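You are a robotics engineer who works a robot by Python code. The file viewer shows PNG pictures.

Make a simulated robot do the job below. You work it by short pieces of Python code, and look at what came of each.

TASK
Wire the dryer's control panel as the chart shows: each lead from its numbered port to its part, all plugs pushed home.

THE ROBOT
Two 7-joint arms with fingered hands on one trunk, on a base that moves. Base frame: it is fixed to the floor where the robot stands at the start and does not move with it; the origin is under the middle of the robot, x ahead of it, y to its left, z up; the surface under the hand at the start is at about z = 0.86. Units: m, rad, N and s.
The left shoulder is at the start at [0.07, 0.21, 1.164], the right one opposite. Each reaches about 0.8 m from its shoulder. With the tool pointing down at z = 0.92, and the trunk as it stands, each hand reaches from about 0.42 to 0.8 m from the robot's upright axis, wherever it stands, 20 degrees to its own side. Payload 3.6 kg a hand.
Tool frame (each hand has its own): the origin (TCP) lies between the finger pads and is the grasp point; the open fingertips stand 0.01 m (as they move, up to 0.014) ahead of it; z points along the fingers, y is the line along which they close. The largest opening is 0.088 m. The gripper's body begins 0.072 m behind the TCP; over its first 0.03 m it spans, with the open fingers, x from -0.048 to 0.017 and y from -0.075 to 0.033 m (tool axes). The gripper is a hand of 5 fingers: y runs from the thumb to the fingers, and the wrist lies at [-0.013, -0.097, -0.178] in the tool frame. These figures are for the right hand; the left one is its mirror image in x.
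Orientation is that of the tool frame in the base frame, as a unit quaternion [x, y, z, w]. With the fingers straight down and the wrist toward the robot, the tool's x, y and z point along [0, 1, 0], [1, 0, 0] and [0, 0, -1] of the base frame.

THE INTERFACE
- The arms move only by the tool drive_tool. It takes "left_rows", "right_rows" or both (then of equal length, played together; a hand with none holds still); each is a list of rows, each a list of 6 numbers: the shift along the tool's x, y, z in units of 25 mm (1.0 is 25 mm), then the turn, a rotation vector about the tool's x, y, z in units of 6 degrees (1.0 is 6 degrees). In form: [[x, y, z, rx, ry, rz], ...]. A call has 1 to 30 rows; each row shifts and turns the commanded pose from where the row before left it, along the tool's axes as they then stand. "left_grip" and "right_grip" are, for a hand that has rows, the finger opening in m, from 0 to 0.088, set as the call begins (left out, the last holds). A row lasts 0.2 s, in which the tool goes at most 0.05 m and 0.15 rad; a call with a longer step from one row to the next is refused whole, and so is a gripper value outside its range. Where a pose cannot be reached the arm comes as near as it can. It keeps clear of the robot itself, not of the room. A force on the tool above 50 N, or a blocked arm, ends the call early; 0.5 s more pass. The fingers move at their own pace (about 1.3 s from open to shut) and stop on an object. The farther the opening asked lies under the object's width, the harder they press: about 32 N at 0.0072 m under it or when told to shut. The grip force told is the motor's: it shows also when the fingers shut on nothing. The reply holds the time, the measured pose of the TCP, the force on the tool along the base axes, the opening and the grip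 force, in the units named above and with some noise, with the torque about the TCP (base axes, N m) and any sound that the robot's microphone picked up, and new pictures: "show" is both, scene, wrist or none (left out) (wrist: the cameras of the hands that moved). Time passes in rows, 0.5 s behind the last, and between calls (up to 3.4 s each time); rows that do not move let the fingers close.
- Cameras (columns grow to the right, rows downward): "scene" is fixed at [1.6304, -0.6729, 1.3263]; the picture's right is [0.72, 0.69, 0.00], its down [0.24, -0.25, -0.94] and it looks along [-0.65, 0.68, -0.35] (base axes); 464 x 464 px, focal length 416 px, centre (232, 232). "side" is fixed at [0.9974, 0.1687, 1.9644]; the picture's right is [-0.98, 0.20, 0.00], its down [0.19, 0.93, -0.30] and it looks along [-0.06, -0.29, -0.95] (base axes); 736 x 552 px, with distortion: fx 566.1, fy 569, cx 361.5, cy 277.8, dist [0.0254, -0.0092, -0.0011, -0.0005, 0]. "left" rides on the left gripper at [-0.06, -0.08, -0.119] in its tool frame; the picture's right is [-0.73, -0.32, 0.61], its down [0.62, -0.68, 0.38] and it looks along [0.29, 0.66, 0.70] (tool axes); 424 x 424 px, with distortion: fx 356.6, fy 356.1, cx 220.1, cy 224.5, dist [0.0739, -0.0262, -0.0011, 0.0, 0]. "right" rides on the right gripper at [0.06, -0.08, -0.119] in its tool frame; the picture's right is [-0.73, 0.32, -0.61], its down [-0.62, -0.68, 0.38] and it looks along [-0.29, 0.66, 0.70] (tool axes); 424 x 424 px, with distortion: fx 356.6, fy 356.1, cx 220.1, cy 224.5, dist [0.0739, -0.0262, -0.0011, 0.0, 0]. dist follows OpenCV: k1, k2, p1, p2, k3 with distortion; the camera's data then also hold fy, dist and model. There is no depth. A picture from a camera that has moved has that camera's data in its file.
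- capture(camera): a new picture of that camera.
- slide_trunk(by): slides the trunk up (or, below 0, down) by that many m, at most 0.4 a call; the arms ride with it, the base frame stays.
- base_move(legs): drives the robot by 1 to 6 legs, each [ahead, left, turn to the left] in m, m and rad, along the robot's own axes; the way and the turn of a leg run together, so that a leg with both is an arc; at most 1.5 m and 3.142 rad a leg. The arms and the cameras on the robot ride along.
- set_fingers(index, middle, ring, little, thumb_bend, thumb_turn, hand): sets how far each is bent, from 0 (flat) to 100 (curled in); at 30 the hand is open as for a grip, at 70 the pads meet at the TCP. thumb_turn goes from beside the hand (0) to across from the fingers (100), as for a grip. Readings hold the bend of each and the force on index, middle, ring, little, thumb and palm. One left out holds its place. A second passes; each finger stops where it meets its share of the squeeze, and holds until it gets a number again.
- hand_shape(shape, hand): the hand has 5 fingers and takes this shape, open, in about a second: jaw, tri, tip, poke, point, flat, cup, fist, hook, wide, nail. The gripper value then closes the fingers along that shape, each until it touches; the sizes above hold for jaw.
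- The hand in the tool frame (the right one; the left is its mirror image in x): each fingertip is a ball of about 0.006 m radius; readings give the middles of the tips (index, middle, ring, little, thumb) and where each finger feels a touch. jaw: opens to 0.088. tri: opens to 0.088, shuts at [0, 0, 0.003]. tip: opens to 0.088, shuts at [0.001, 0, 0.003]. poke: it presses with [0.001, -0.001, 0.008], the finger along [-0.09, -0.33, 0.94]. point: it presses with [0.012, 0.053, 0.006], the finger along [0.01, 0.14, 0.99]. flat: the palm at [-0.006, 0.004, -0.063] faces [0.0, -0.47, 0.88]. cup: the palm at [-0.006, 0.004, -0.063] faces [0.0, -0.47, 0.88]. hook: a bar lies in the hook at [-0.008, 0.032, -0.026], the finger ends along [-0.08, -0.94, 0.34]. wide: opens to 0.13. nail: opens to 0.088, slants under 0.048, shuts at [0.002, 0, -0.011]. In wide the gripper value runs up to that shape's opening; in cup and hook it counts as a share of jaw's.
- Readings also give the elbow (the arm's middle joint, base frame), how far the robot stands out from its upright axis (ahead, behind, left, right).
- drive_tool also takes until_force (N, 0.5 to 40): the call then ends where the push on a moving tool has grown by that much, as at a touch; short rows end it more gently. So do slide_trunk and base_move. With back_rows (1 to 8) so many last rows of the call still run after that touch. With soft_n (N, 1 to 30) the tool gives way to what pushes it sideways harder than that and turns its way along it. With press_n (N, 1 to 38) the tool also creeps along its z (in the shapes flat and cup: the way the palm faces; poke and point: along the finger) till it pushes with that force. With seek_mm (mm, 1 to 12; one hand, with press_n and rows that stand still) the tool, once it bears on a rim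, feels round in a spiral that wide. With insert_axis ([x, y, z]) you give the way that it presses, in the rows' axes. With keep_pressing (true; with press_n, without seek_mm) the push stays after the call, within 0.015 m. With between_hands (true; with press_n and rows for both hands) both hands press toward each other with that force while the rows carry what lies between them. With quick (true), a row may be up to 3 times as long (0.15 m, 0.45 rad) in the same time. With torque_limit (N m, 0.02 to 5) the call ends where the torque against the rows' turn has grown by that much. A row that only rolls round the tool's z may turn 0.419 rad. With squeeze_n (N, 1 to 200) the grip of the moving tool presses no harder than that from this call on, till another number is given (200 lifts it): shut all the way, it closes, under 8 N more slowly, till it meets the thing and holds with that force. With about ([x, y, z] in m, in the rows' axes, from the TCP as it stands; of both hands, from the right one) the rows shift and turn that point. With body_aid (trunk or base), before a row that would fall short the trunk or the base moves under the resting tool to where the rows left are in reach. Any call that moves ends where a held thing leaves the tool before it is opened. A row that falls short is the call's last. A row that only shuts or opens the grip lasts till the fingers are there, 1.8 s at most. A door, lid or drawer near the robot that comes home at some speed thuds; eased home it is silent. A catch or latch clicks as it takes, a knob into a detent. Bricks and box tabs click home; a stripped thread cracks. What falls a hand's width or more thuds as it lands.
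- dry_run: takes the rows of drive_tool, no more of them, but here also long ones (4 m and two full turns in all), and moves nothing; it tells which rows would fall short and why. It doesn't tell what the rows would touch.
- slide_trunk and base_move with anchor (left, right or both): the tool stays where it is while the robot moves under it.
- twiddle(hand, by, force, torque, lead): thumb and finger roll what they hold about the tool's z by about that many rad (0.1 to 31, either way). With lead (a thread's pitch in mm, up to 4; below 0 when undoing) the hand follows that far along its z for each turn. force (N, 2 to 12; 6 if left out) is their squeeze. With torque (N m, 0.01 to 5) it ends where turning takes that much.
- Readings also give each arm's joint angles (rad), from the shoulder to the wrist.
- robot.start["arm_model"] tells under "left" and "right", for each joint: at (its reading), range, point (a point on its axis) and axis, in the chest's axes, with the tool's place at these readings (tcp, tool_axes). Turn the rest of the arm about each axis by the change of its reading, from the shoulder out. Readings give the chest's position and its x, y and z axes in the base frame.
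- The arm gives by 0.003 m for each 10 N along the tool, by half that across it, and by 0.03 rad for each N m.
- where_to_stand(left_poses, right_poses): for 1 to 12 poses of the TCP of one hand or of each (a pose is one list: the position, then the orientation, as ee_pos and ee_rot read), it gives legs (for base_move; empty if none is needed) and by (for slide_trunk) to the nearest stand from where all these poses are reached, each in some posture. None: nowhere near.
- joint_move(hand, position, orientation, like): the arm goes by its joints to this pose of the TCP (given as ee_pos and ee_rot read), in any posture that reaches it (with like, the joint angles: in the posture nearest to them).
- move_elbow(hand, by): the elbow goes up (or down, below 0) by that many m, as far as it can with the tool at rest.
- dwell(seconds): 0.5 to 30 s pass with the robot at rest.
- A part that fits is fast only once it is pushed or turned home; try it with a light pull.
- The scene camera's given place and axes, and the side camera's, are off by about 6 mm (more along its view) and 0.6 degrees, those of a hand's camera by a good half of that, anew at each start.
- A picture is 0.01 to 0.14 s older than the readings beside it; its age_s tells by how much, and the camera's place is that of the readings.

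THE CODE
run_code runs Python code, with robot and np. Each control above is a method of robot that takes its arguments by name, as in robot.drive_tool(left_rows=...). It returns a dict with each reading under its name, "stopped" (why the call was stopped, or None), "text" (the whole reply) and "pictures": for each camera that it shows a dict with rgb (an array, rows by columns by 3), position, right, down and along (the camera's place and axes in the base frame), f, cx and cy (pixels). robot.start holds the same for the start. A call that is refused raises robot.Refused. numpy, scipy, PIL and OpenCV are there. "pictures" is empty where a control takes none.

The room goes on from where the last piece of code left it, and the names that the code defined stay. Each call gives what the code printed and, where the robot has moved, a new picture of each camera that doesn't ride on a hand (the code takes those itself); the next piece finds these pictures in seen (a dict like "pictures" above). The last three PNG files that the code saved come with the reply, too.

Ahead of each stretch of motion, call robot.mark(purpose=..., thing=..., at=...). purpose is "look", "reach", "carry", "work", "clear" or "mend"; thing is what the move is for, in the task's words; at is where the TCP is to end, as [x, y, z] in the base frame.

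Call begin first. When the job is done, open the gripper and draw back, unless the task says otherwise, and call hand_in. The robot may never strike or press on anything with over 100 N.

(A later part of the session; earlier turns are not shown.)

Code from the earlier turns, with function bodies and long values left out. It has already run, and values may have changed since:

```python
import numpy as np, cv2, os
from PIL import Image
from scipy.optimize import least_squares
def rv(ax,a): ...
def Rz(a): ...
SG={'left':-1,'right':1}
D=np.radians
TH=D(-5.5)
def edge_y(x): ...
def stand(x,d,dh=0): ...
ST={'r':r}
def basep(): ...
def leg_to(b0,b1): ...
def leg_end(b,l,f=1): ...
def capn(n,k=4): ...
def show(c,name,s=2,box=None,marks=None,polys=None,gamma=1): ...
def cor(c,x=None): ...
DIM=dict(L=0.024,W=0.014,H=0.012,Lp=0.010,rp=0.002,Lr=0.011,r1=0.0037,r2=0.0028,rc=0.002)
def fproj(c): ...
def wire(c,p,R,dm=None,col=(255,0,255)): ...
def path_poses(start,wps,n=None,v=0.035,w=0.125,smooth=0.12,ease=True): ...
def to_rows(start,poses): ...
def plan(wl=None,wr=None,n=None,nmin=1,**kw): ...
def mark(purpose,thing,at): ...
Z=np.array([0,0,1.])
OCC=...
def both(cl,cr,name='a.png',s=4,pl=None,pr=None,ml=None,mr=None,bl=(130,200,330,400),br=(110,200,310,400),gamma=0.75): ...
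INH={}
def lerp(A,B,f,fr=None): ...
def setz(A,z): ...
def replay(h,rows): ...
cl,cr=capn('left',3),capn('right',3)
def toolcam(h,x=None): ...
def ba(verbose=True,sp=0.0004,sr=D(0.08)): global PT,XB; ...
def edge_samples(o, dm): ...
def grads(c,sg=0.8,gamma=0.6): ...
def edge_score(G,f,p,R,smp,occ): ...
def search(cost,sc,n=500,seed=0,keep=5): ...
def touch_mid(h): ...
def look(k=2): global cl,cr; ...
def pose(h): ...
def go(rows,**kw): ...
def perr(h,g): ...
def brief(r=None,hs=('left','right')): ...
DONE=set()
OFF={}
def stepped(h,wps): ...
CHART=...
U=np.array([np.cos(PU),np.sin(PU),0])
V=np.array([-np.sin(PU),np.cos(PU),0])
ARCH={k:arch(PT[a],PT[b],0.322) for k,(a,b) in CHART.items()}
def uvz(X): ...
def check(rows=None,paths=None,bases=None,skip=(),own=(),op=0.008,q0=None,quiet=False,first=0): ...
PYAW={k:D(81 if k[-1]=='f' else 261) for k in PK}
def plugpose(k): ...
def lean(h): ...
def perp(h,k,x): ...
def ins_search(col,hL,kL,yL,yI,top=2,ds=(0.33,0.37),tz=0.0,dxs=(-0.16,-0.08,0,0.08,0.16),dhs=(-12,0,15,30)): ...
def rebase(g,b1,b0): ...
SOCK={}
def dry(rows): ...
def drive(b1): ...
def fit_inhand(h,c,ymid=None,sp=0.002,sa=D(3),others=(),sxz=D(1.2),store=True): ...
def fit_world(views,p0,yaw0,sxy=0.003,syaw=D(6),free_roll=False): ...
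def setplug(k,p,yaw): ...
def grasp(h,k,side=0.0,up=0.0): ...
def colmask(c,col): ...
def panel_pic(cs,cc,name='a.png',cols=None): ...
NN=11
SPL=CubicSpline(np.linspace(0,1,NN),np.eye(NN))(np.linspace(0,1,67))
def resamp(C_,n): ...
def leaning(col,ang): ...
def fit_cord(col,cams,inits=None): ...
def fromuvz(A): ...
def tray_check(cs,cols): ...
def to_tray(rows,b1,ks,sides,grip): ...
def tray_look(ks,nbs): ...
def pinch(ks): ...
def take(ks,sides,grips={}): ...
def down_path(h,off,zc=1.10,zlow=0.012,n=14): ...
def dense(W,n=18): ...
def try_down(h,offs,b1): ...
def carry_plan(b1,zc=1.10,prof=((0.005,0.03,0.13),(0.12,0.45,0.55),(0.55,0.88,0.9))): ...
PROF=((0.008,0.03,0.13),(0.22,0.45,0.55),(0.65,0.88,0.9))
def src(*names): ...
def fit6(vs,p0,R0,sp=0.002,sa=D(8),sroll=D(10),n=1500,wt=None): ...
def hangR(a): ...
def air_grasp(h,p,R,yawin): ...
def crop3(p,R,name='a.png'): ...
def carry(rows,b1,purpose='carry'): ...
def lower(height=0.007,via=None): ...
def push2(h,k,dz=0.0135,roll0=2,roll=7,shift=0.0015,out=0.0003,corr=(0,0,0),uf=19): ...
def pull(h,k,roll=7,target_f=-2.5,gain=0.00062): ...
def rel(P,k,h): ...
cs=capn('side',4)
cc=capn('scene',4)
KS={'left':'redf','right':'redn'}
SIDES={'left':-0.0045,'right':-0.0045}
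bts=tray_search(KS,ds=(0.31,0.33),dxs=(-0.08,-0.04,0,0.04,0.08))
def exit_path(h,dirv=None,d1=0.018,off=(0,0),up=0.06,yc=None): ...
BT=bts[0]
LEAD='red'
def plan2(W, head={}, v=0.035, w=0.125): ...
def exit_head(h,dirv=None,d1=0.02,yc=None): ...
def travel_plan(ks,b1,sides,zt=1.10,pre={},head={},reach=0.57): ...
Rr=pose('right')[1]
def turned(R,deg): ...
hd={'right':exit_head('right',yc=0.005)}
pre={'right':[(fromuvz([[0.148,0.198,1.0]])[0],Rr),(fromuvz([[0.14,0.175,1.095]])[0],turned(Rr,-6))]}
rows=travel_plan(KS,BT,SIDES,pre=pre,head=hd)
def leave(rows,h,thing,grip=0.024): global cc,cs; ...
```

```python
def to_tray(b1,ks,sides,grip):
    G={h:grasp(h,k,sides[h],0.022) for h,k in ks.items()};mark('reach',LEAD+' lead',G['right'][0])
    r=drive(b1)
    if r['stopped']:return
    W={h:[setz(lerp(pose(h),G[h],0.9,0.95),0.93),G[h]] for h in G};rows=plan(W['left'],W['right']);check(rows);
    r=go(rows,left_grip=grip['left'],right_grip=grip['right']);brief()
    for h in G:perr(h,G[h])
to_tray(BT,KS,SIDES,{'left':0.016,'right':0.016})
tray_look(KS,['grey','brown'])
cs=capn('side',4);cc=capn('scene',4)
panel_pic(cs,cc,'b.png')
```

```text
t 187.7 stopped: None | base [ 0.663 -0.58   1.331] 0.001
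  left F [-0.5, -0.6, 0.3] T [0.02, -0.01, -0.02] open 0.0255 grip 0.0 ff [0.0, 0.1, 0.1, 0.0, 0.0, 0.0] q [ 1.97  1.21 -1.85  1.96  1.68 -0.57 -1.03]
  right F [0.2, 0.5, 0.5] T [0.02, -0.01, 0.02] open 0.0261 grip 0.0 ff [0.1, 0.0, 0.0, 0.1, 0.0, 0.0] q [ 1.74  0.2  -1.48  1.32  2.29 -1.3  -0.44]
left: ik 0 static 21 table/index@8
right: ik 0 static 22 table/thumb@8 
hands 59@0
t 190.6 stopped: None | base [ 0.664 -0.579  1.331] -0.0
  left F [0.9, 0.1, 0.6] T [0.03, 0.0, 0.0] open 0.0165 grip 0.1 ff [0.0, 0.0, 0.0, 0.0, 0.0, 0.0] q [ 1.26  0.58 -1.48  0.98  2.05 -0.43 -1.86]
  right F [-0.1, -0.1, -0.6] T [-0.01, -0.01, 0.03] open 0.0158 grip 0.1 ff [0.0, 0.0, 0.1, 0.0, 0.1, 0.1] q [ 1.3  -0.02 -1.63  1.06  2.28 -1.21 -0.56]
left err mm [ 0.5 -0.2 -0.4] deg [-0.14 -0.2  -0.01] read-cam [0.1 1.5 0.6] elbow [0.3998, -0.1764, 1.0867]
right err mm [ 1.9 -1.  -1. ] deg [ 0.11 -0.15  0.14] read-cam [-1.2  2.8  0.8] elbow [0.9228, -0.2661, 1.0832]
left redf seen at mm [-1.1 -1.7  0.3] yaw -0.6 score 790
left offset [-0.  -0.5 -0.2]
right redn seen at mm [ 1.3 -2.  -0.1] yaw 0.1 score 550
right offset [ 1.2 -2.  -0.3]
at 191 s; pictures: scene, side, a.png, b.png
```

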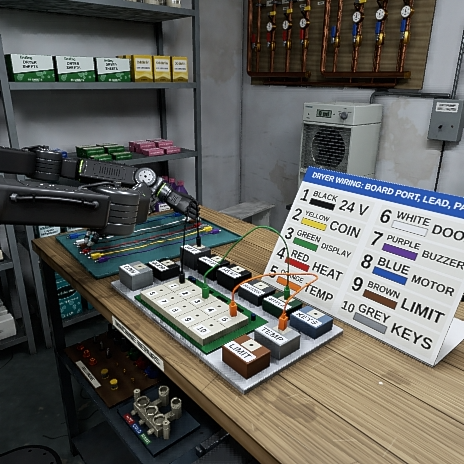

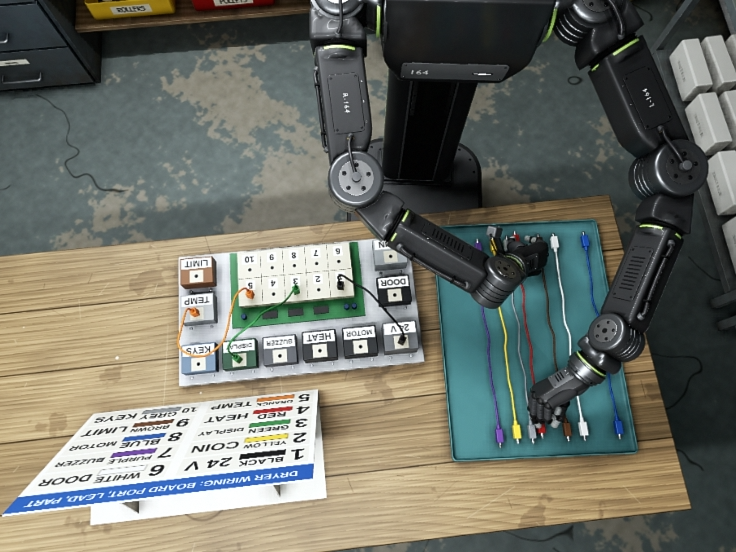

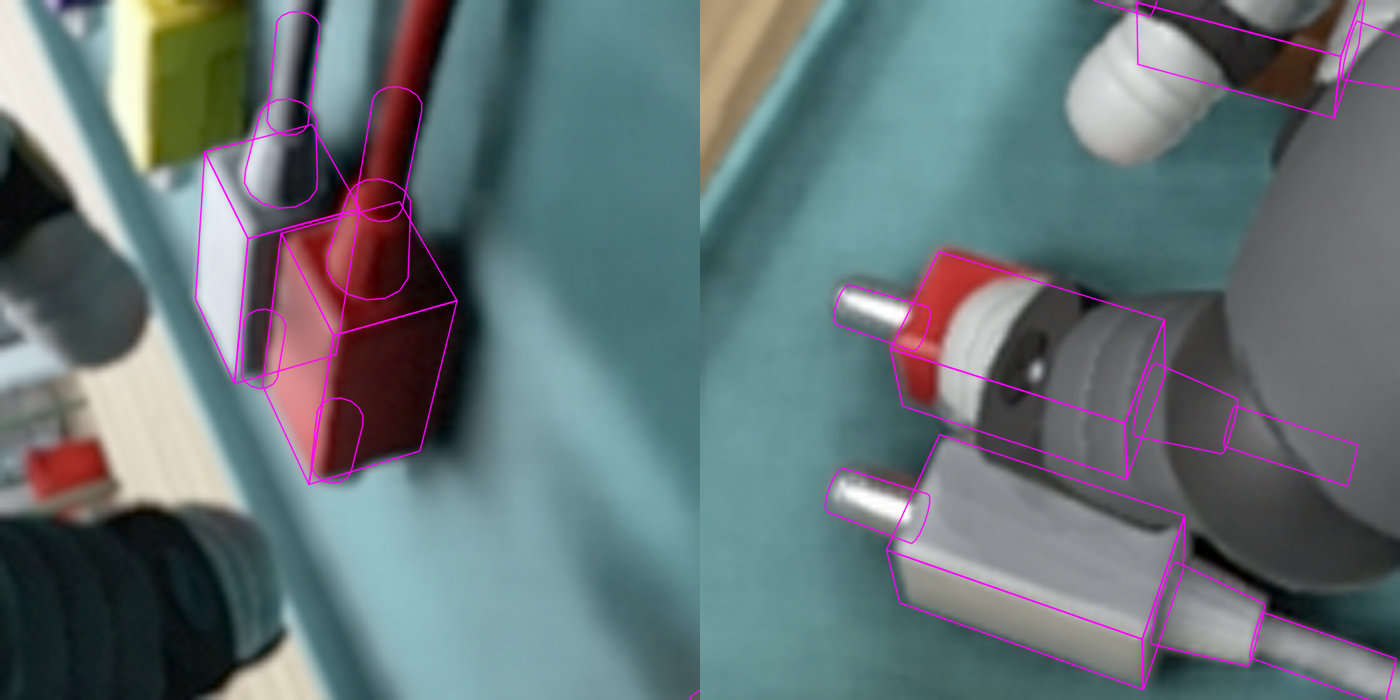

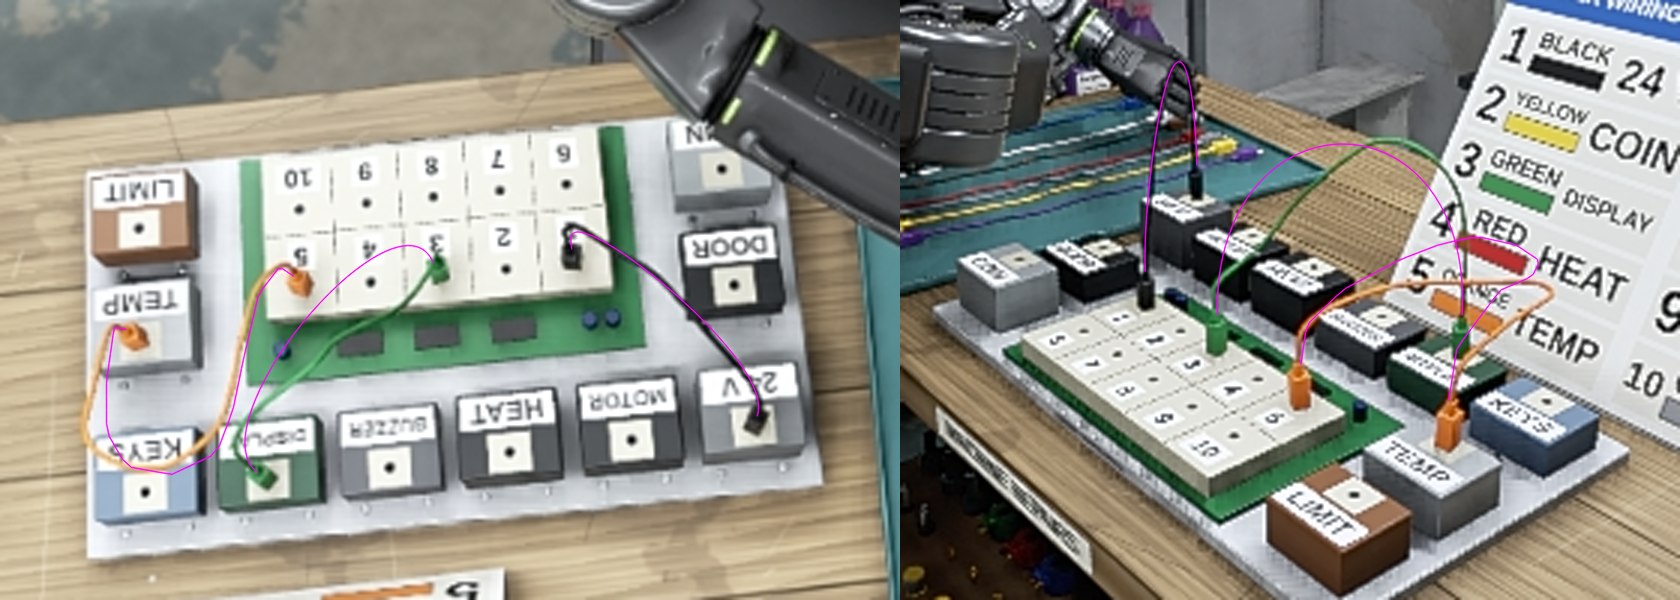

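```python
def ballpose(h,k,c,z):
    # tool pose with the +u side fingertip's centre c mm beside the plug's axis and z mm over the mat
    p,R=grasp(h,k);n=R[:,1]*np.sign(R[:,1]@U);tips=np.array(ST['r'][h+'_fingertips'],float)[[0,4]];t=tips[np.argmax((tips@R.T)@n)]
    b=p+R@t;p=p+n*(c/1000-(b-PT[k])@n)+Z*(0.8637+z/1000-b[2]);return p-OFF[h]*np.array([1,1,0.5]),R
path=[(8.8,24),(8.6,19.5),(7.7,16.3),(6.2,15.3),(3.0,15.2),(-0.5,15.2),(-3.6,15.2),(-3.4,18.0),(0.5,20),(3.5,20)]
rows={}
for h,k in KS.items():
    rows.update(stepped(h,[ballpose(h,k,*w) for w in path]));print(h,np.round(np.array(ST['r'][h+'_fingertips'])[[0,4]]*1000,1).tolist())
mark('reach','red lead',grasp('right','redn',-0.010)[0])
r=go(rows,until_force=7);brief()
cs=capn('side',4);tray_check(cs,['grey'])
both(cl,cr,gamma=0.6)
```

```text
left [[-0.1, 14.5, 3.0], [0.1, -15.3, 3.3]]
right [[0.8, 14.0, 4.0], [-0.5, -15.1, 1.5]]
t 193.3 stopped: None | base [ 0.664 -0.579  1.331] -0.0
  left F [0.3, 0.4, 0.6] T [0.0, -0.01, 0.01] open 0.0148 grip 0.1 ff [0.0, 0.1, 0.1, 0.1, 0.0, 0.0] q [ 1.25  0.58 -1.48  0.95  2.1  -0.43 -1.93]
  right F [-0.3, 0.7, -0.7] T [-0.01, -0.01, -0.05] open 0.0152 grip 0.0 ff [0.1, 0.0, 0.0, 0.0, 0.0, 0.0] q [ 1.27 -0.06 -1.62  1.01  2.27 -1.21 -0.57]
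grey: n [2.3 0.9] 6deg; f [0.2 0.4] 0deg;
at 193 s; pictures: scene, side, a.png
```

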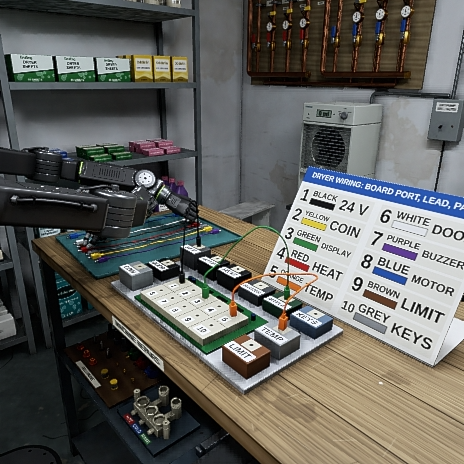

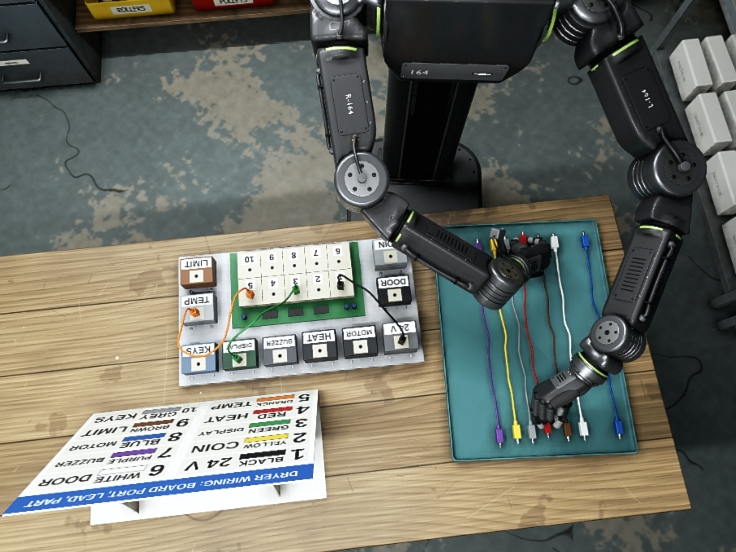

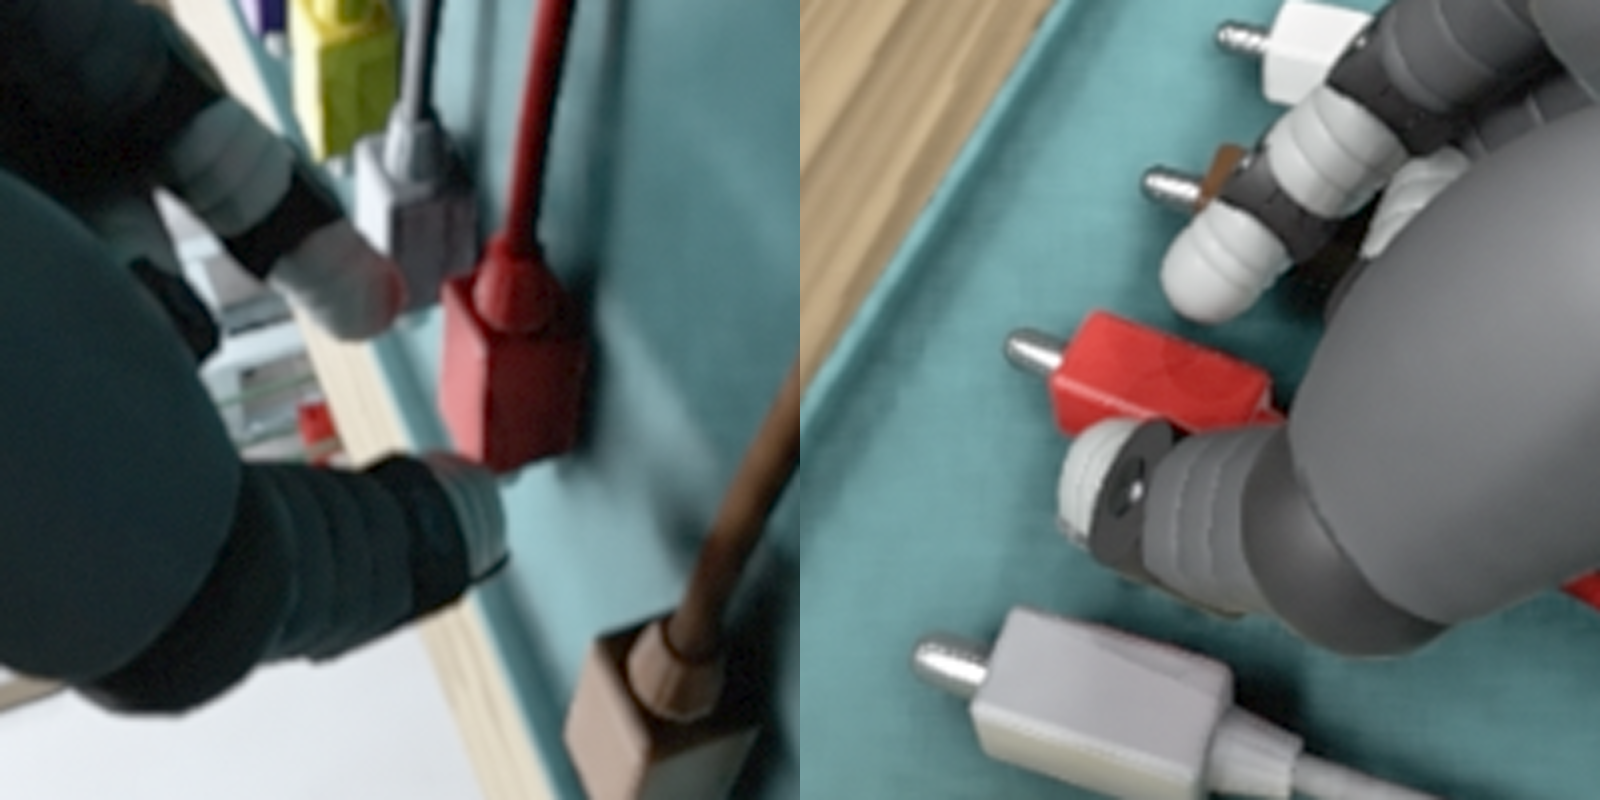

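```python
def refit_moved(h,k,nb,du):
    c=cor(cl if h=='left' else cr);f=fproj(c);G=grads(c);occ=OCC[h]
    it=[(plugpose(j),edge_samples(plugpose(j)[1].T@(c['position']-PT[j]),DIM)) for j in nb];sc=np.array([0.0012]*3);x0=-OFF[h]
    x,fv=search(lambda x:-sum(edge_score(G,f,p+x0+x,R,s,occ) for (p,R),s in it)+6*((x/sc)**2).sum(),sc,n=300,keep=3);OFF[h]=-(x0+x);print(h,'offset',np.round(-OFF[h]*1000,1),round(-fv))
    c2=dict(c);c2['position']=c['position']+OFF[h]
    p,R,yaw=fit_world([(c2,occ)],PT[k]+U*du,PYAW[k]);print('  moved',np.round((uvz(p)-uvz(PT[k]))*1000,1),round(np.degrees(yaw-PYAW[k]),1));setplug(k,p,yaw)
    return show(c2,None,4,(120,200,330,400),gamma=0.6,polys=sum([wire(c2,*plugpose(j)) for j in[k]+nb],[]))
look(3)
a=refit_moved('left','redf',['greyf','brownf'],-0.011);b=refit_moved('right','redn',['greyn','brownn'],-0.012)
Image.fromarray(np.hstack([a,b])).save('a.png')
for e in'nf':print(e,'to grey',np.round((uvz(PT['grey'+e])-uvz(PT['red'+e]))*1000,1),'to brown',np.round((uvz(PT['brown'+e])-uvz(PT['red'+e]))*1000,1))
```

```text
left offset [-1.6 -1.8  0.5] 692
plug [0.6538 0.19   0.8695] yaw 83.7 roll/pitch [] score 353
  moved [-11.5  -0.2  -0.1] 2.7
right offset [ 0.8 -0.7 -1. ] 660
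plug [ 0.5883 -0.1696  0.8696] yaw 254.3 roll/pitch [] score 303
  moved [-19.    1.3   0. ] -6.7
n to grey [37.1  5.8  0.4] to brown [-28.4   9.    0.4]
f to grey [29.4  7.6  0.4] to brown [-35.8   9.4   0.4]
at 193 s; pictures: a.png
```

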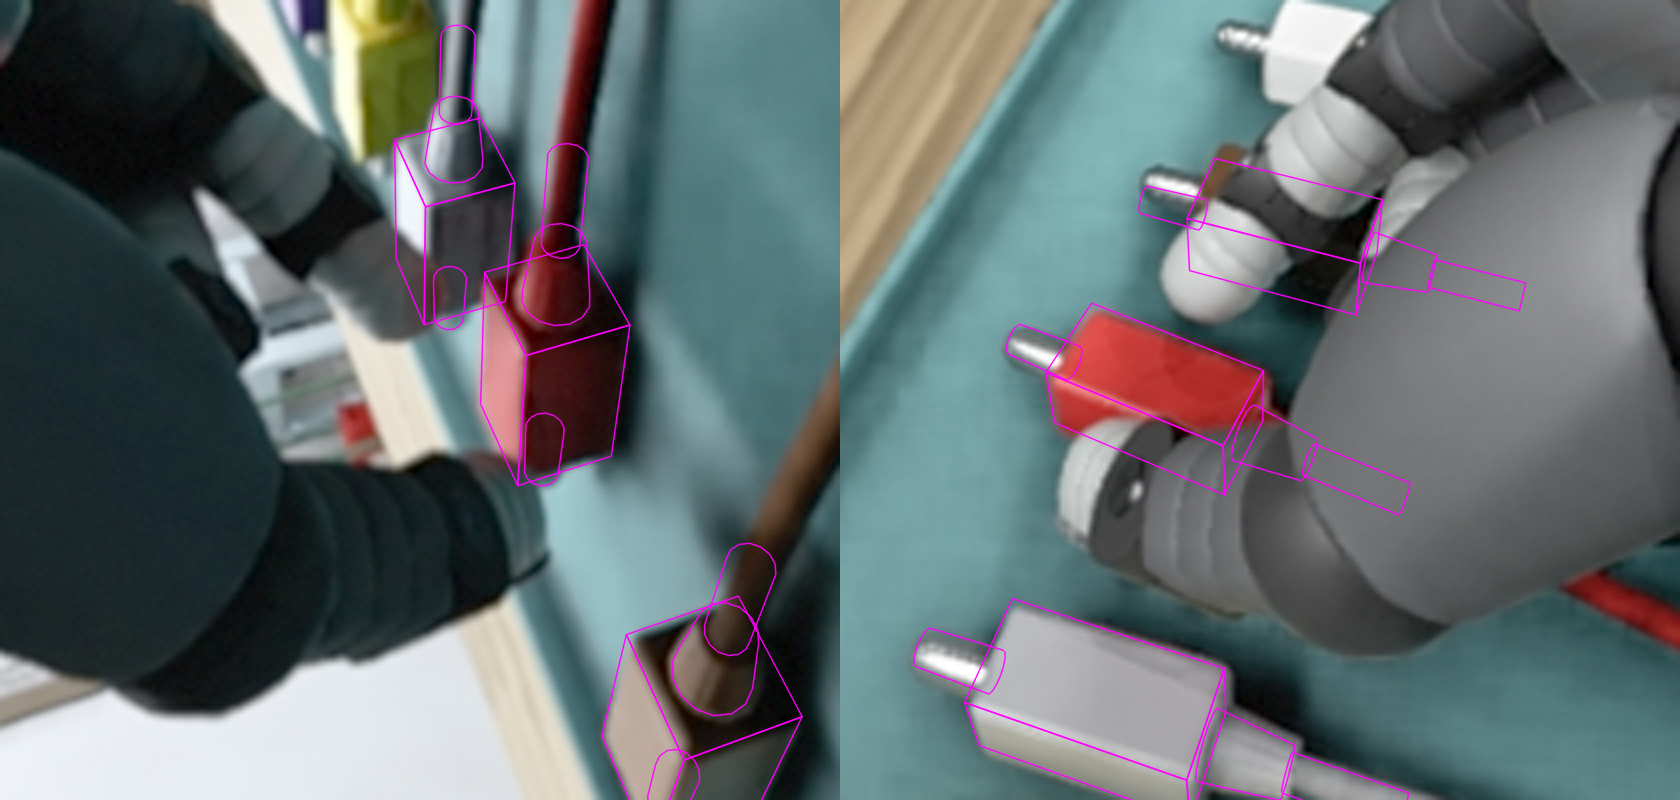

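```python
OFF['right']=-np.array([0.0012,-0.002,-0.0003])
b=refit_moved('right','redn',['brownn','whiten'],0.0)
c=cor(cr);c2=dict(c);c2['position']=c['position']+OFF['right']
p,R,yaw=fit_world([(c2,OCC['right'])],PT['greyn'],PYAW['greyn']);print('grey moved',np.round((uvz(p)-uvz(PT['greyn']))*1000,1),round(np.degrees(yaw-PYAW['greyn']),1))
show(c2,'a.png',6,(120,200,330,400),gamma=0.6,polys=sum([wire(c2,*plugpose(j)) for j in['redn','brownn','whiten']],[])+wire(c2,p,R))
GN=(p,yaw)
for e in'n':print(e,'to grey',np.round((uvz(p)-uvz(PT['red'+e]))*1000,1),'to brown',np.round((uvz(PT['brown'+e])-uvz(PT['red'+e]))*1000,1))
```

```text
right offset [-1.4 -0.2  1.8] 529
plug [ 0.5924 -0.1689  0.8695] yaw 254.5 roll/pitch [] score 332
  moved [3.9 1.2 0.3] 0.2
plug [ 0.6296 -0.1672  0.8698] yaw 263.0 roll/pitch [] score 574
grey moved [3.7 0.9 0.2] 2.0
n to grey [36.8  5.5  0.6] to brown [-32.3   7.8   0.4]
at 193 s; pictures: a.png
```

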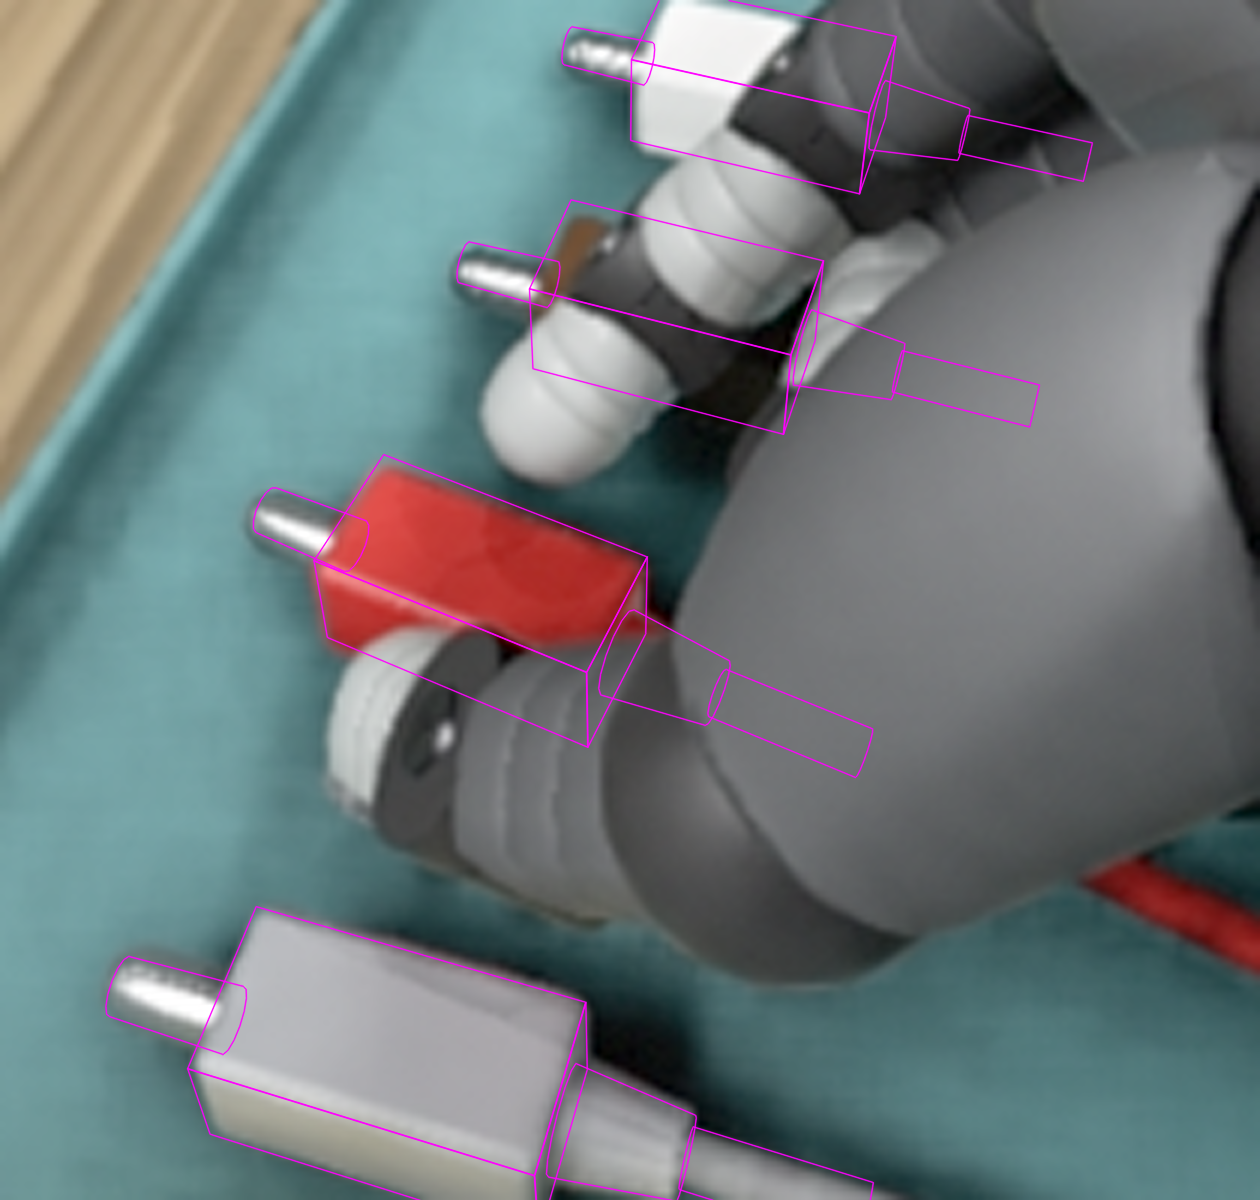

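```python
setplug('greyn',GN[0]-U*0.0008,GN[1])
perp('left','redf',np.r_[-OFF['left'],0])
OFF['right']=PT['redn']-np.array([0.590,-0.1697,0.8692+0.0003]);print(OFF)
SIDES={'left':-0.0005,'right':0.0003}
ok=take(KS,SIDES,grips={'left_grip':0.019,'right_grip':0.02});print(ok)
```

```text
left offset [-0.3 -0.3 -0. ]
{'left': array([0.0003, 0.0003, 0.    ]), 'right': array([ 0.0024,  0.0008, -0.0003])}
t 195.1 stopped: None | base [ 0.664 -0.579  1.331] -0.001
  left F [0.1, 0.2, 1.1] T [-0.02, -0.01, -0.01] open 0.0173 grip 0.0 ff [0.0, 0.0, 0.0, 0.0, 0.1, 0.0] q [ 1.25  0.59 -1.53  0.98  2.05 -0.35 -1.83]
  right F [-0.6, -0.3, 2.6] T [-0.04, 0.05, -0.03] open 0.019 grip 0.0 ff [1.5, 0.0, 0.1, 0.0, 1.3, 0.0] q [ 1.27 -0.   -1.66  1.11  2.26 -1.07 -0.5 ]
   > right_touch: [[-0.004, 0.0166, 0.0098], -, -, -, [-0.0037, -0.0193, 0.0104]]
left err mm [-0.2 -0.   0.6] deg [ 0.02 -0.06  0.14] read-cam [ 0.  -0.4  0.4] elbow [0.3947, -0.1767, 1.0789]
right err mm [ 2.2 -0.6  0.7] deg [ 0.16 -0.13  0.15] read-cam [0.6 1.1 1.2] elbow [0.9271, -0.271, 1.0701]
above grasp mm {'left': np.float64(0.6), 'right': np.float64(0.7)}
t 196.6 stopped: None | base [ 0.664 -0.579  1.331] -0.001
  left F [0.9, -0.2, 2.6] T [0.01, 0.0, 0.01] open 0.0052 grip 13.7 ff [15.7, 0.0, 0.0, 0.0, 13.9, 0.0] q [ 1.25  0.59 -1.53  0.98  2.05 -0.35 -1.83]
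  right F [0.6, -0.3, 4.5] T [0.0, -0.04, 0.0] open 0.0041 grip 13.8 ff [15.5, 0.0, 0.0, 0.0, 16.6, 0.1] q [ 1.27 -0.   -1.66  1.11  2.26 -1.07 -0.5 ]
   > left_mean force: [-0.05, -0.18, 0.21]
   > left_touch: [[-0.0022, 0.0069, 0.0044], -, -, -, [0.0009, -0.005, 0.0019]]
   > right_mean force: [-0.02, 0.1, 3.35]
   > right_touch: [[0.0011, 0.0049, 0.0041], -, -, -, [0.0007, -0.0077, 0.0041]]
left plug was at y 0.6; in hand [0.4 0.9 8.2] tilt 40.0
left contacts: index lower than thumb by 4.0 mm; heights over mat [5.9 9.9]
right plug was at y 3.1; in hand [ 1.7 -1.4  7.3] tilt 50.2
right contacts: index lower than thumb by -0.2 mm; heights over mat [7.9 7.6]
True
at 197 s; pictures: scene, side, a.png
```

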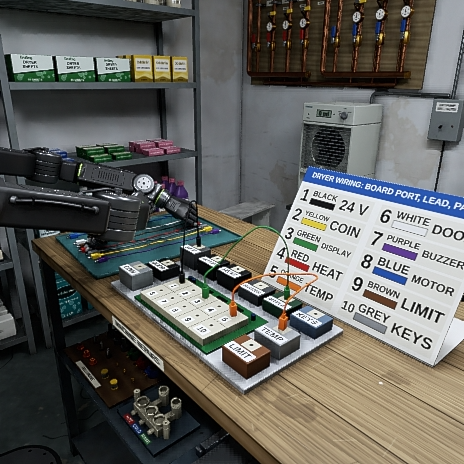

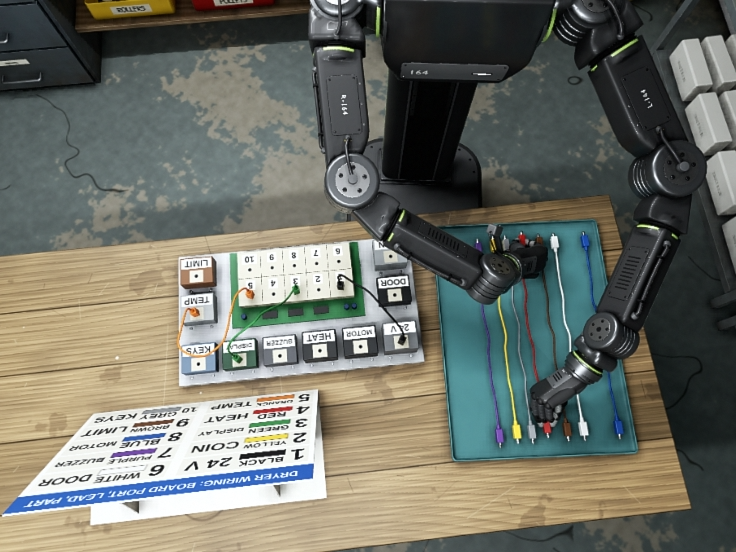

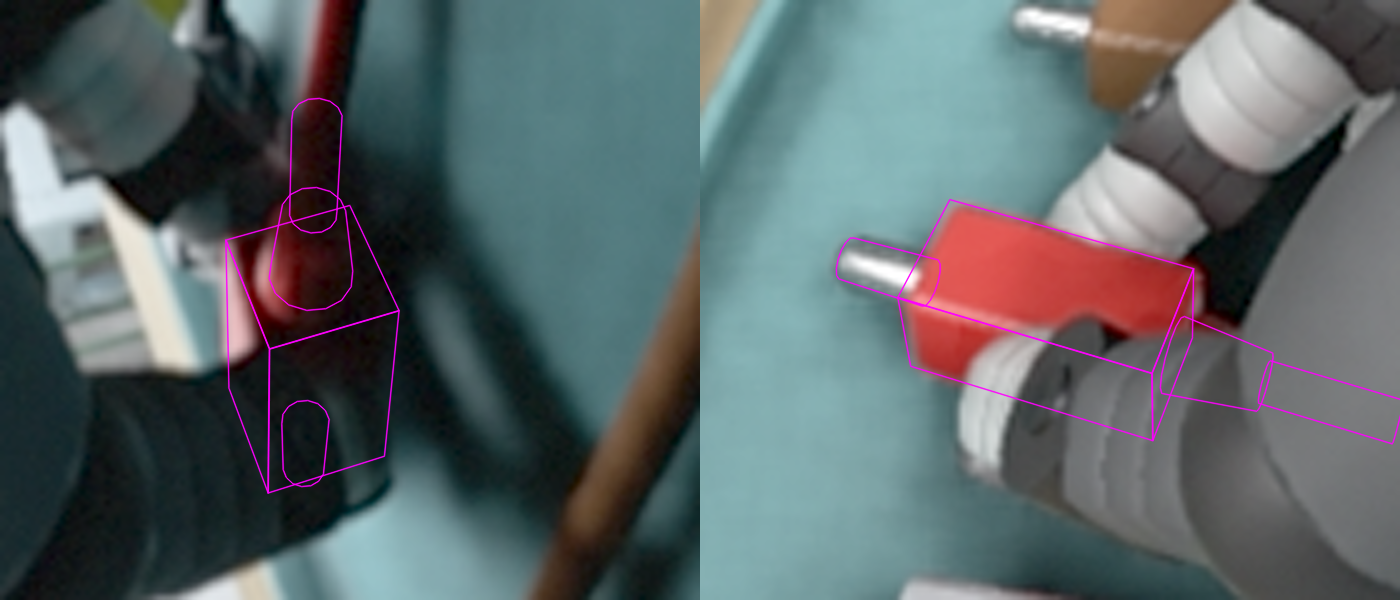

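```python
look(8)
print(np.array(ST['r']['left_fingertips'])[[0,4]],np.array(ST['r']['right_fingertips'])[[0,4]])
p,R=fit_inhand('left',cl,store=False,sxz=D(8),sa=D(3))
a=show(cl,None,7,(185,235,285,335),gamma=0.42);b=show(cl,None,7,(185,235,285,335),gamma=0.42,polys=wire(toolcam('left'),p,R))
Image.fromarray(np.hstack([a,b])).save('a.png');print(np.round(R,2))
```

```text
[[-0.0019  0.0102  0.0033]
 [ 0.0016 -0.009   0.0022]] [[ 0.0008  0.0085  0.0038]
 [ 0.0014 -0.0105  0.0032]]
left dx mm [-0.3  0.1  0.2] rot [-4.6 -6.5 13.1] score 255 mid [-0.5  1.5  8.4] tip [10.2  5.5 25.1] tilt 32.7
[[ 0.53  0.22  0.82]
 [ 0.2  -0.97  0.13]
 [ 0.82  0.09 -0.56]]
at 197 s; pictures: a.png
```

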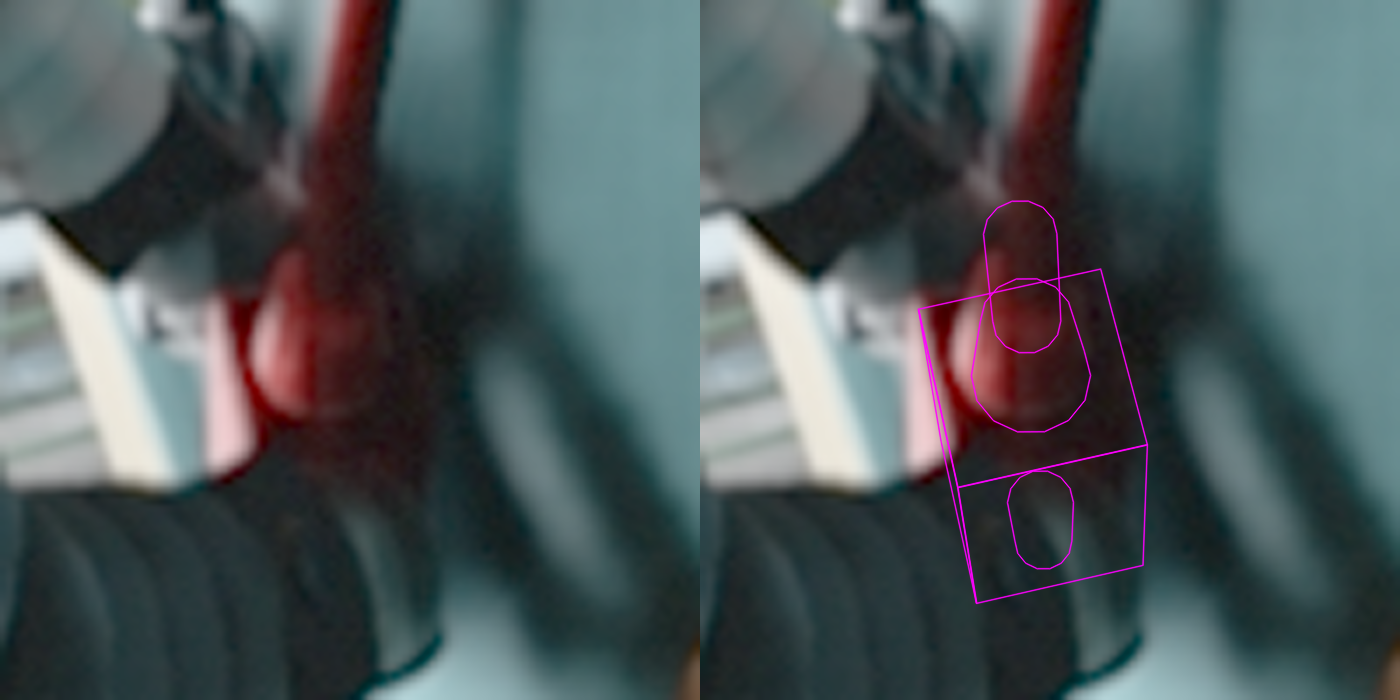

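```python
cs=capn('side',6);cc=capn('scene',6)
def cord_from(col,side_pts,scene_pts):
    # hand-picked polylines (px) in both fixed cameras, port end first
    a,b=[PT[k]+Z*0.031 for k in CHART[col]];cams=[(fproj(cor(cs)),np.array(side_pts,float)),(fproj(cor(cc)),np.array(scene_pts,float))]
    def dens(Pl):
        s=np.r_[0,np.cumsum(np.linalg.norm(np.diff(Pl,axis=0),axis=1))];t=np.linspace(0,s[-1],200);return np.c_[np.interp(t,s,Pl[:,0]),np.interp(t,s,Pl[:,1])]
    Ds=[dens(Pl) for f,Pl in cams]
    def res(x):
        N_=np.vstack([a,x.reshape(-1,3),b]);C_=SPL@N_;out=[]
        for (f,Pl),Dn in zip(cams,Ds):
            q=f(C_);d=np.linalg.norm(q[:,None]-Dn[None],axis=2);out+= [d.min(1),np.linalg.norm(f(resamp(C_,200))[:,None]-Pl[None],axis=2).min(0)*2]
        E=np.vstack([a-Z*0.025,N_,b-Z*0.025])
        return np.r_[np.concatenate(out),(np.linalg.norm(np.diff(N_,axis=0),axis=1)-0.0319)/0.001,np.diff(E,2,axis=0).ravel()/0.012,np.diff(E,3,axis=0).ravel()/0.012]
    s=least_squares(res,resamp(ARCH[col],NN)[1:-1].ravel(),x_scale=0.01,max_nfev=60)
    ARCH[col]=resamp(SPL@np.vstack([a,s.x.reshape(-1,3),b]),45);print(col,'cost',round(s.cost),'mid',np.round(uvz(ARCH[col][22]),3),'top',round(ARCH[col][:,2].max(),3))
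S3=lambda pts:[((x+.5)/3-.5+150,(y+.5)/3-.5+200) for x,y in pts]
C3=lambda pts:[((x-900+.5)/3-.5+100,(y+.5)/3-.5+180) for x,y in pts]
cord_from('green',S3([(436,258),(425,275),(390,308),(340,335),(300,372),(265,402),(240,425),(238,445),(250,465)]),C3([(1216,310),(1225,278),(1265,245),(1310,190),(1355,152),(1395,140),(1435,160),(1460,205),(1464,260),(1461,312)]))
cord_from('orange',S3([(296,272),(283,265),(255,295),(238,360),(215,435),(180,466),(135,466),(95,450),(87,420),(100,355),(115,328),(128,328)]),C3([(1300,360),(1303,325),(1330,300),(1390,288),(1470,285),(1530,283),(1552,292),(1535,312),(1490,330),(1460,358),(1450,398)]))
panel_pic(cs,cc)
SOCK={'left':'HEAT','right':'4'}
for yL in(50,58,65):
    bs=ins_search('red','left','HEAT',yL,90,top=2,ds=(0.31,0.33),dxs=(-0.22,-0.19,-0.16,-0.12,-0.08),dhs=(15,22,30,38))
```

```text
green cost 45 mid [0.057 0.138 1.044] top 1.048
orange cost 71 mid [0.144 0.171 0.966] top 0.98
lL HEAT 50, rI 4 90: n40 mg 0.43 d0.31 dx-0.19 dh22 [ 0.854 -0.599  1.091] hands 126 st 17MOTOR 23plate | L 1:-8 | I 
lL HEAT 50, rI 4 90: n40 mg 0.42 d0.33 dx-0.19 dh22 [ 0.852 -0.619  1.091] hands 126 st 17MOTOR 23plate | L 1:-8 | I 
lL HEAT 58, rI 4 90: n40 mg 0.36 d0.31 dx-0.19 dh30 [ 0.854 -0.599  0.951] hands 127 st 17MOTOR 23plate | L 1:-3 | I 
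lL HEAT 58, rI 4 90: n40 mg 0.33 d0.31 dx-0.22 dh22 [ 0.824 -0.597  1.091] hands 127 st 17MOTOR 23plate | L 1:-3 | I 
lL HEAT 65, rI 4 90: n37 mg 0.25 d0.31 dx-0.22 dh30 [ 0.824 -0.597  0.951] hands 127 st 16MOTOR 23plate | L 1:1 | I 
lL HEAT 65, rI 4 90: n37 mg 0.26 d0.31 dx-0.19 dh38 [ 0.854 -0.599  0.812] hands 127 st 16MOTOR 23plate | L 1:1 | I
at 197 s; pictures: a.png
```

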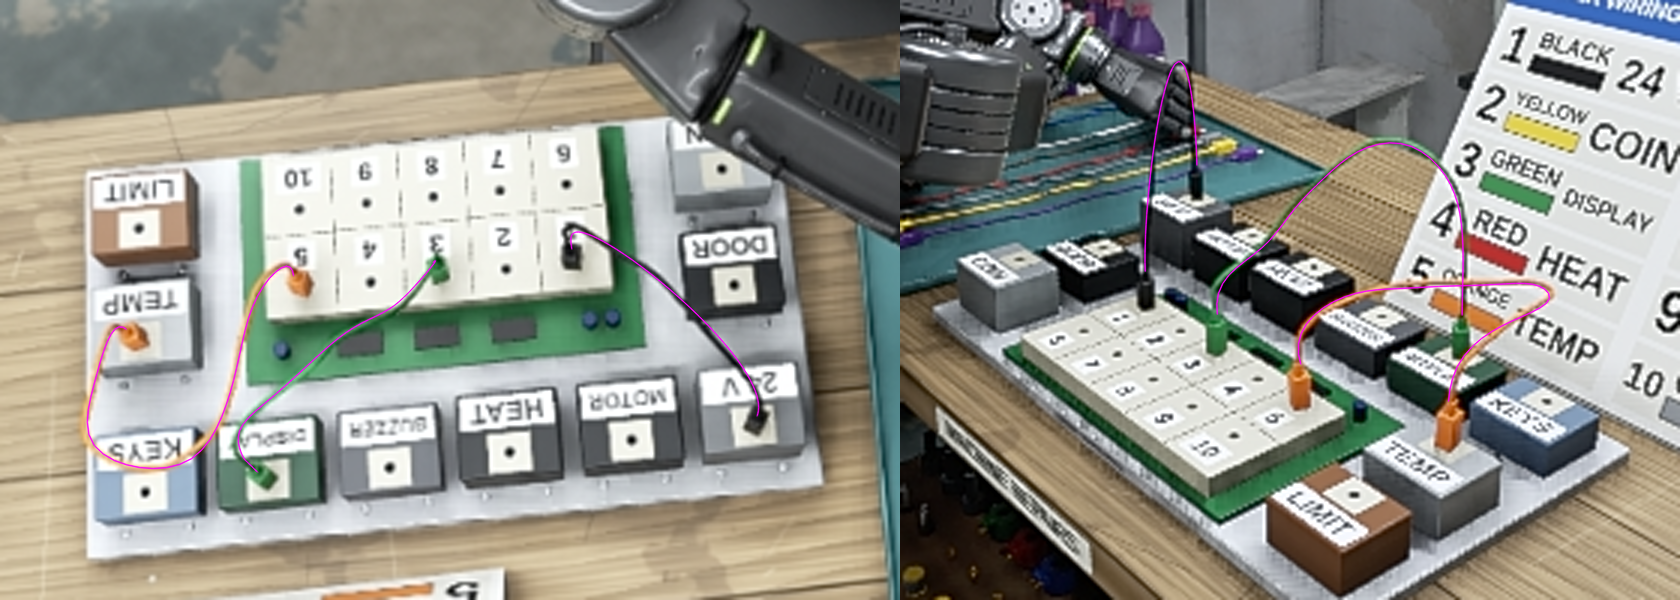

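```python
YAW={'left':D(58),'right':D(90)};B1=stand((PT['4'][0]+PT['HEAT'][0])/2-0.19,0.32,-D(29));print(B1)
try_down('left',[(0,0),(0.015,0),(0.015,0.015),(0.025,0.02),(0.03,0)],B1)
try_down('right',[(0,0),(0,-0.015),(0.01,-0.01)],B1)
OFFS={'left':(0.015,0.01),'right':(0,0)}
rows,ok=carry_plan(B1,prof=PROF);print(ok,len(rows['left_rows']))
print(ST['r']['text'].split('\n')[-6:])
```

```text
[ 0.8528 -0.6094  0.9687]
left off (0, 0) ik 0 static 38MOTOR
left off (0.015, 0) ik 0 static 38MOTOR
left off (0.015, 0.015) ik 0 static 38MOTOR
left off (0.025, 0.02) ik 0 static 33chart
left off (0.03, 0) ik 0 static 35BUZZER
right off (0, 0) ik 0 static 26plate
right off (0, -0.015) ik 0 static 26plate
right off (0.01, -0.01) ik 0 static 26plate
-- lift
left: ik 0 static 49 table/thumb@2
right: ik 0 static 49 table/thumb@2 
hands 112@3
cord [0.324 0.311 0.293 0.277 0.253 0.225 0.201 0.164 0.148] angle [ 1. 10. 22. 34. 47. 59. 72. 84. 90.]
-- drive [ 0.05  -0.185 -0.363] least edge distance 0.304
left: ik 0 static 109 chart/palm@13
right: ik 0 static 175 24V/thumb@3 
hands 134@11
-- down
left: ik 0 static 24 MOTOR/thumb@12
right: ik 0 static 28 plate/index@12 
hands 133@10
dry 18 rows: every row is in reach
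True 17
["right joints allow a turn about the tool's z of: [1.571, -0.349]", 'trunk travel left (down, up): [-0.7, 0.24]', 'robot x, y, heading: [0.6653, -0.5793, 1.325]', 'stands out: [0.753, 0.267, 0.42, 0.267]', 'chest position: [0.6653, -0.5752, 1.1631]', 'chest axes: [[0.2373, 0.9714, -0.0032], [-0.9714, 0.2373, -0.0008], [0.0, 0.0033, 1.0]]']
at 197 s; pictures: scene, side
```

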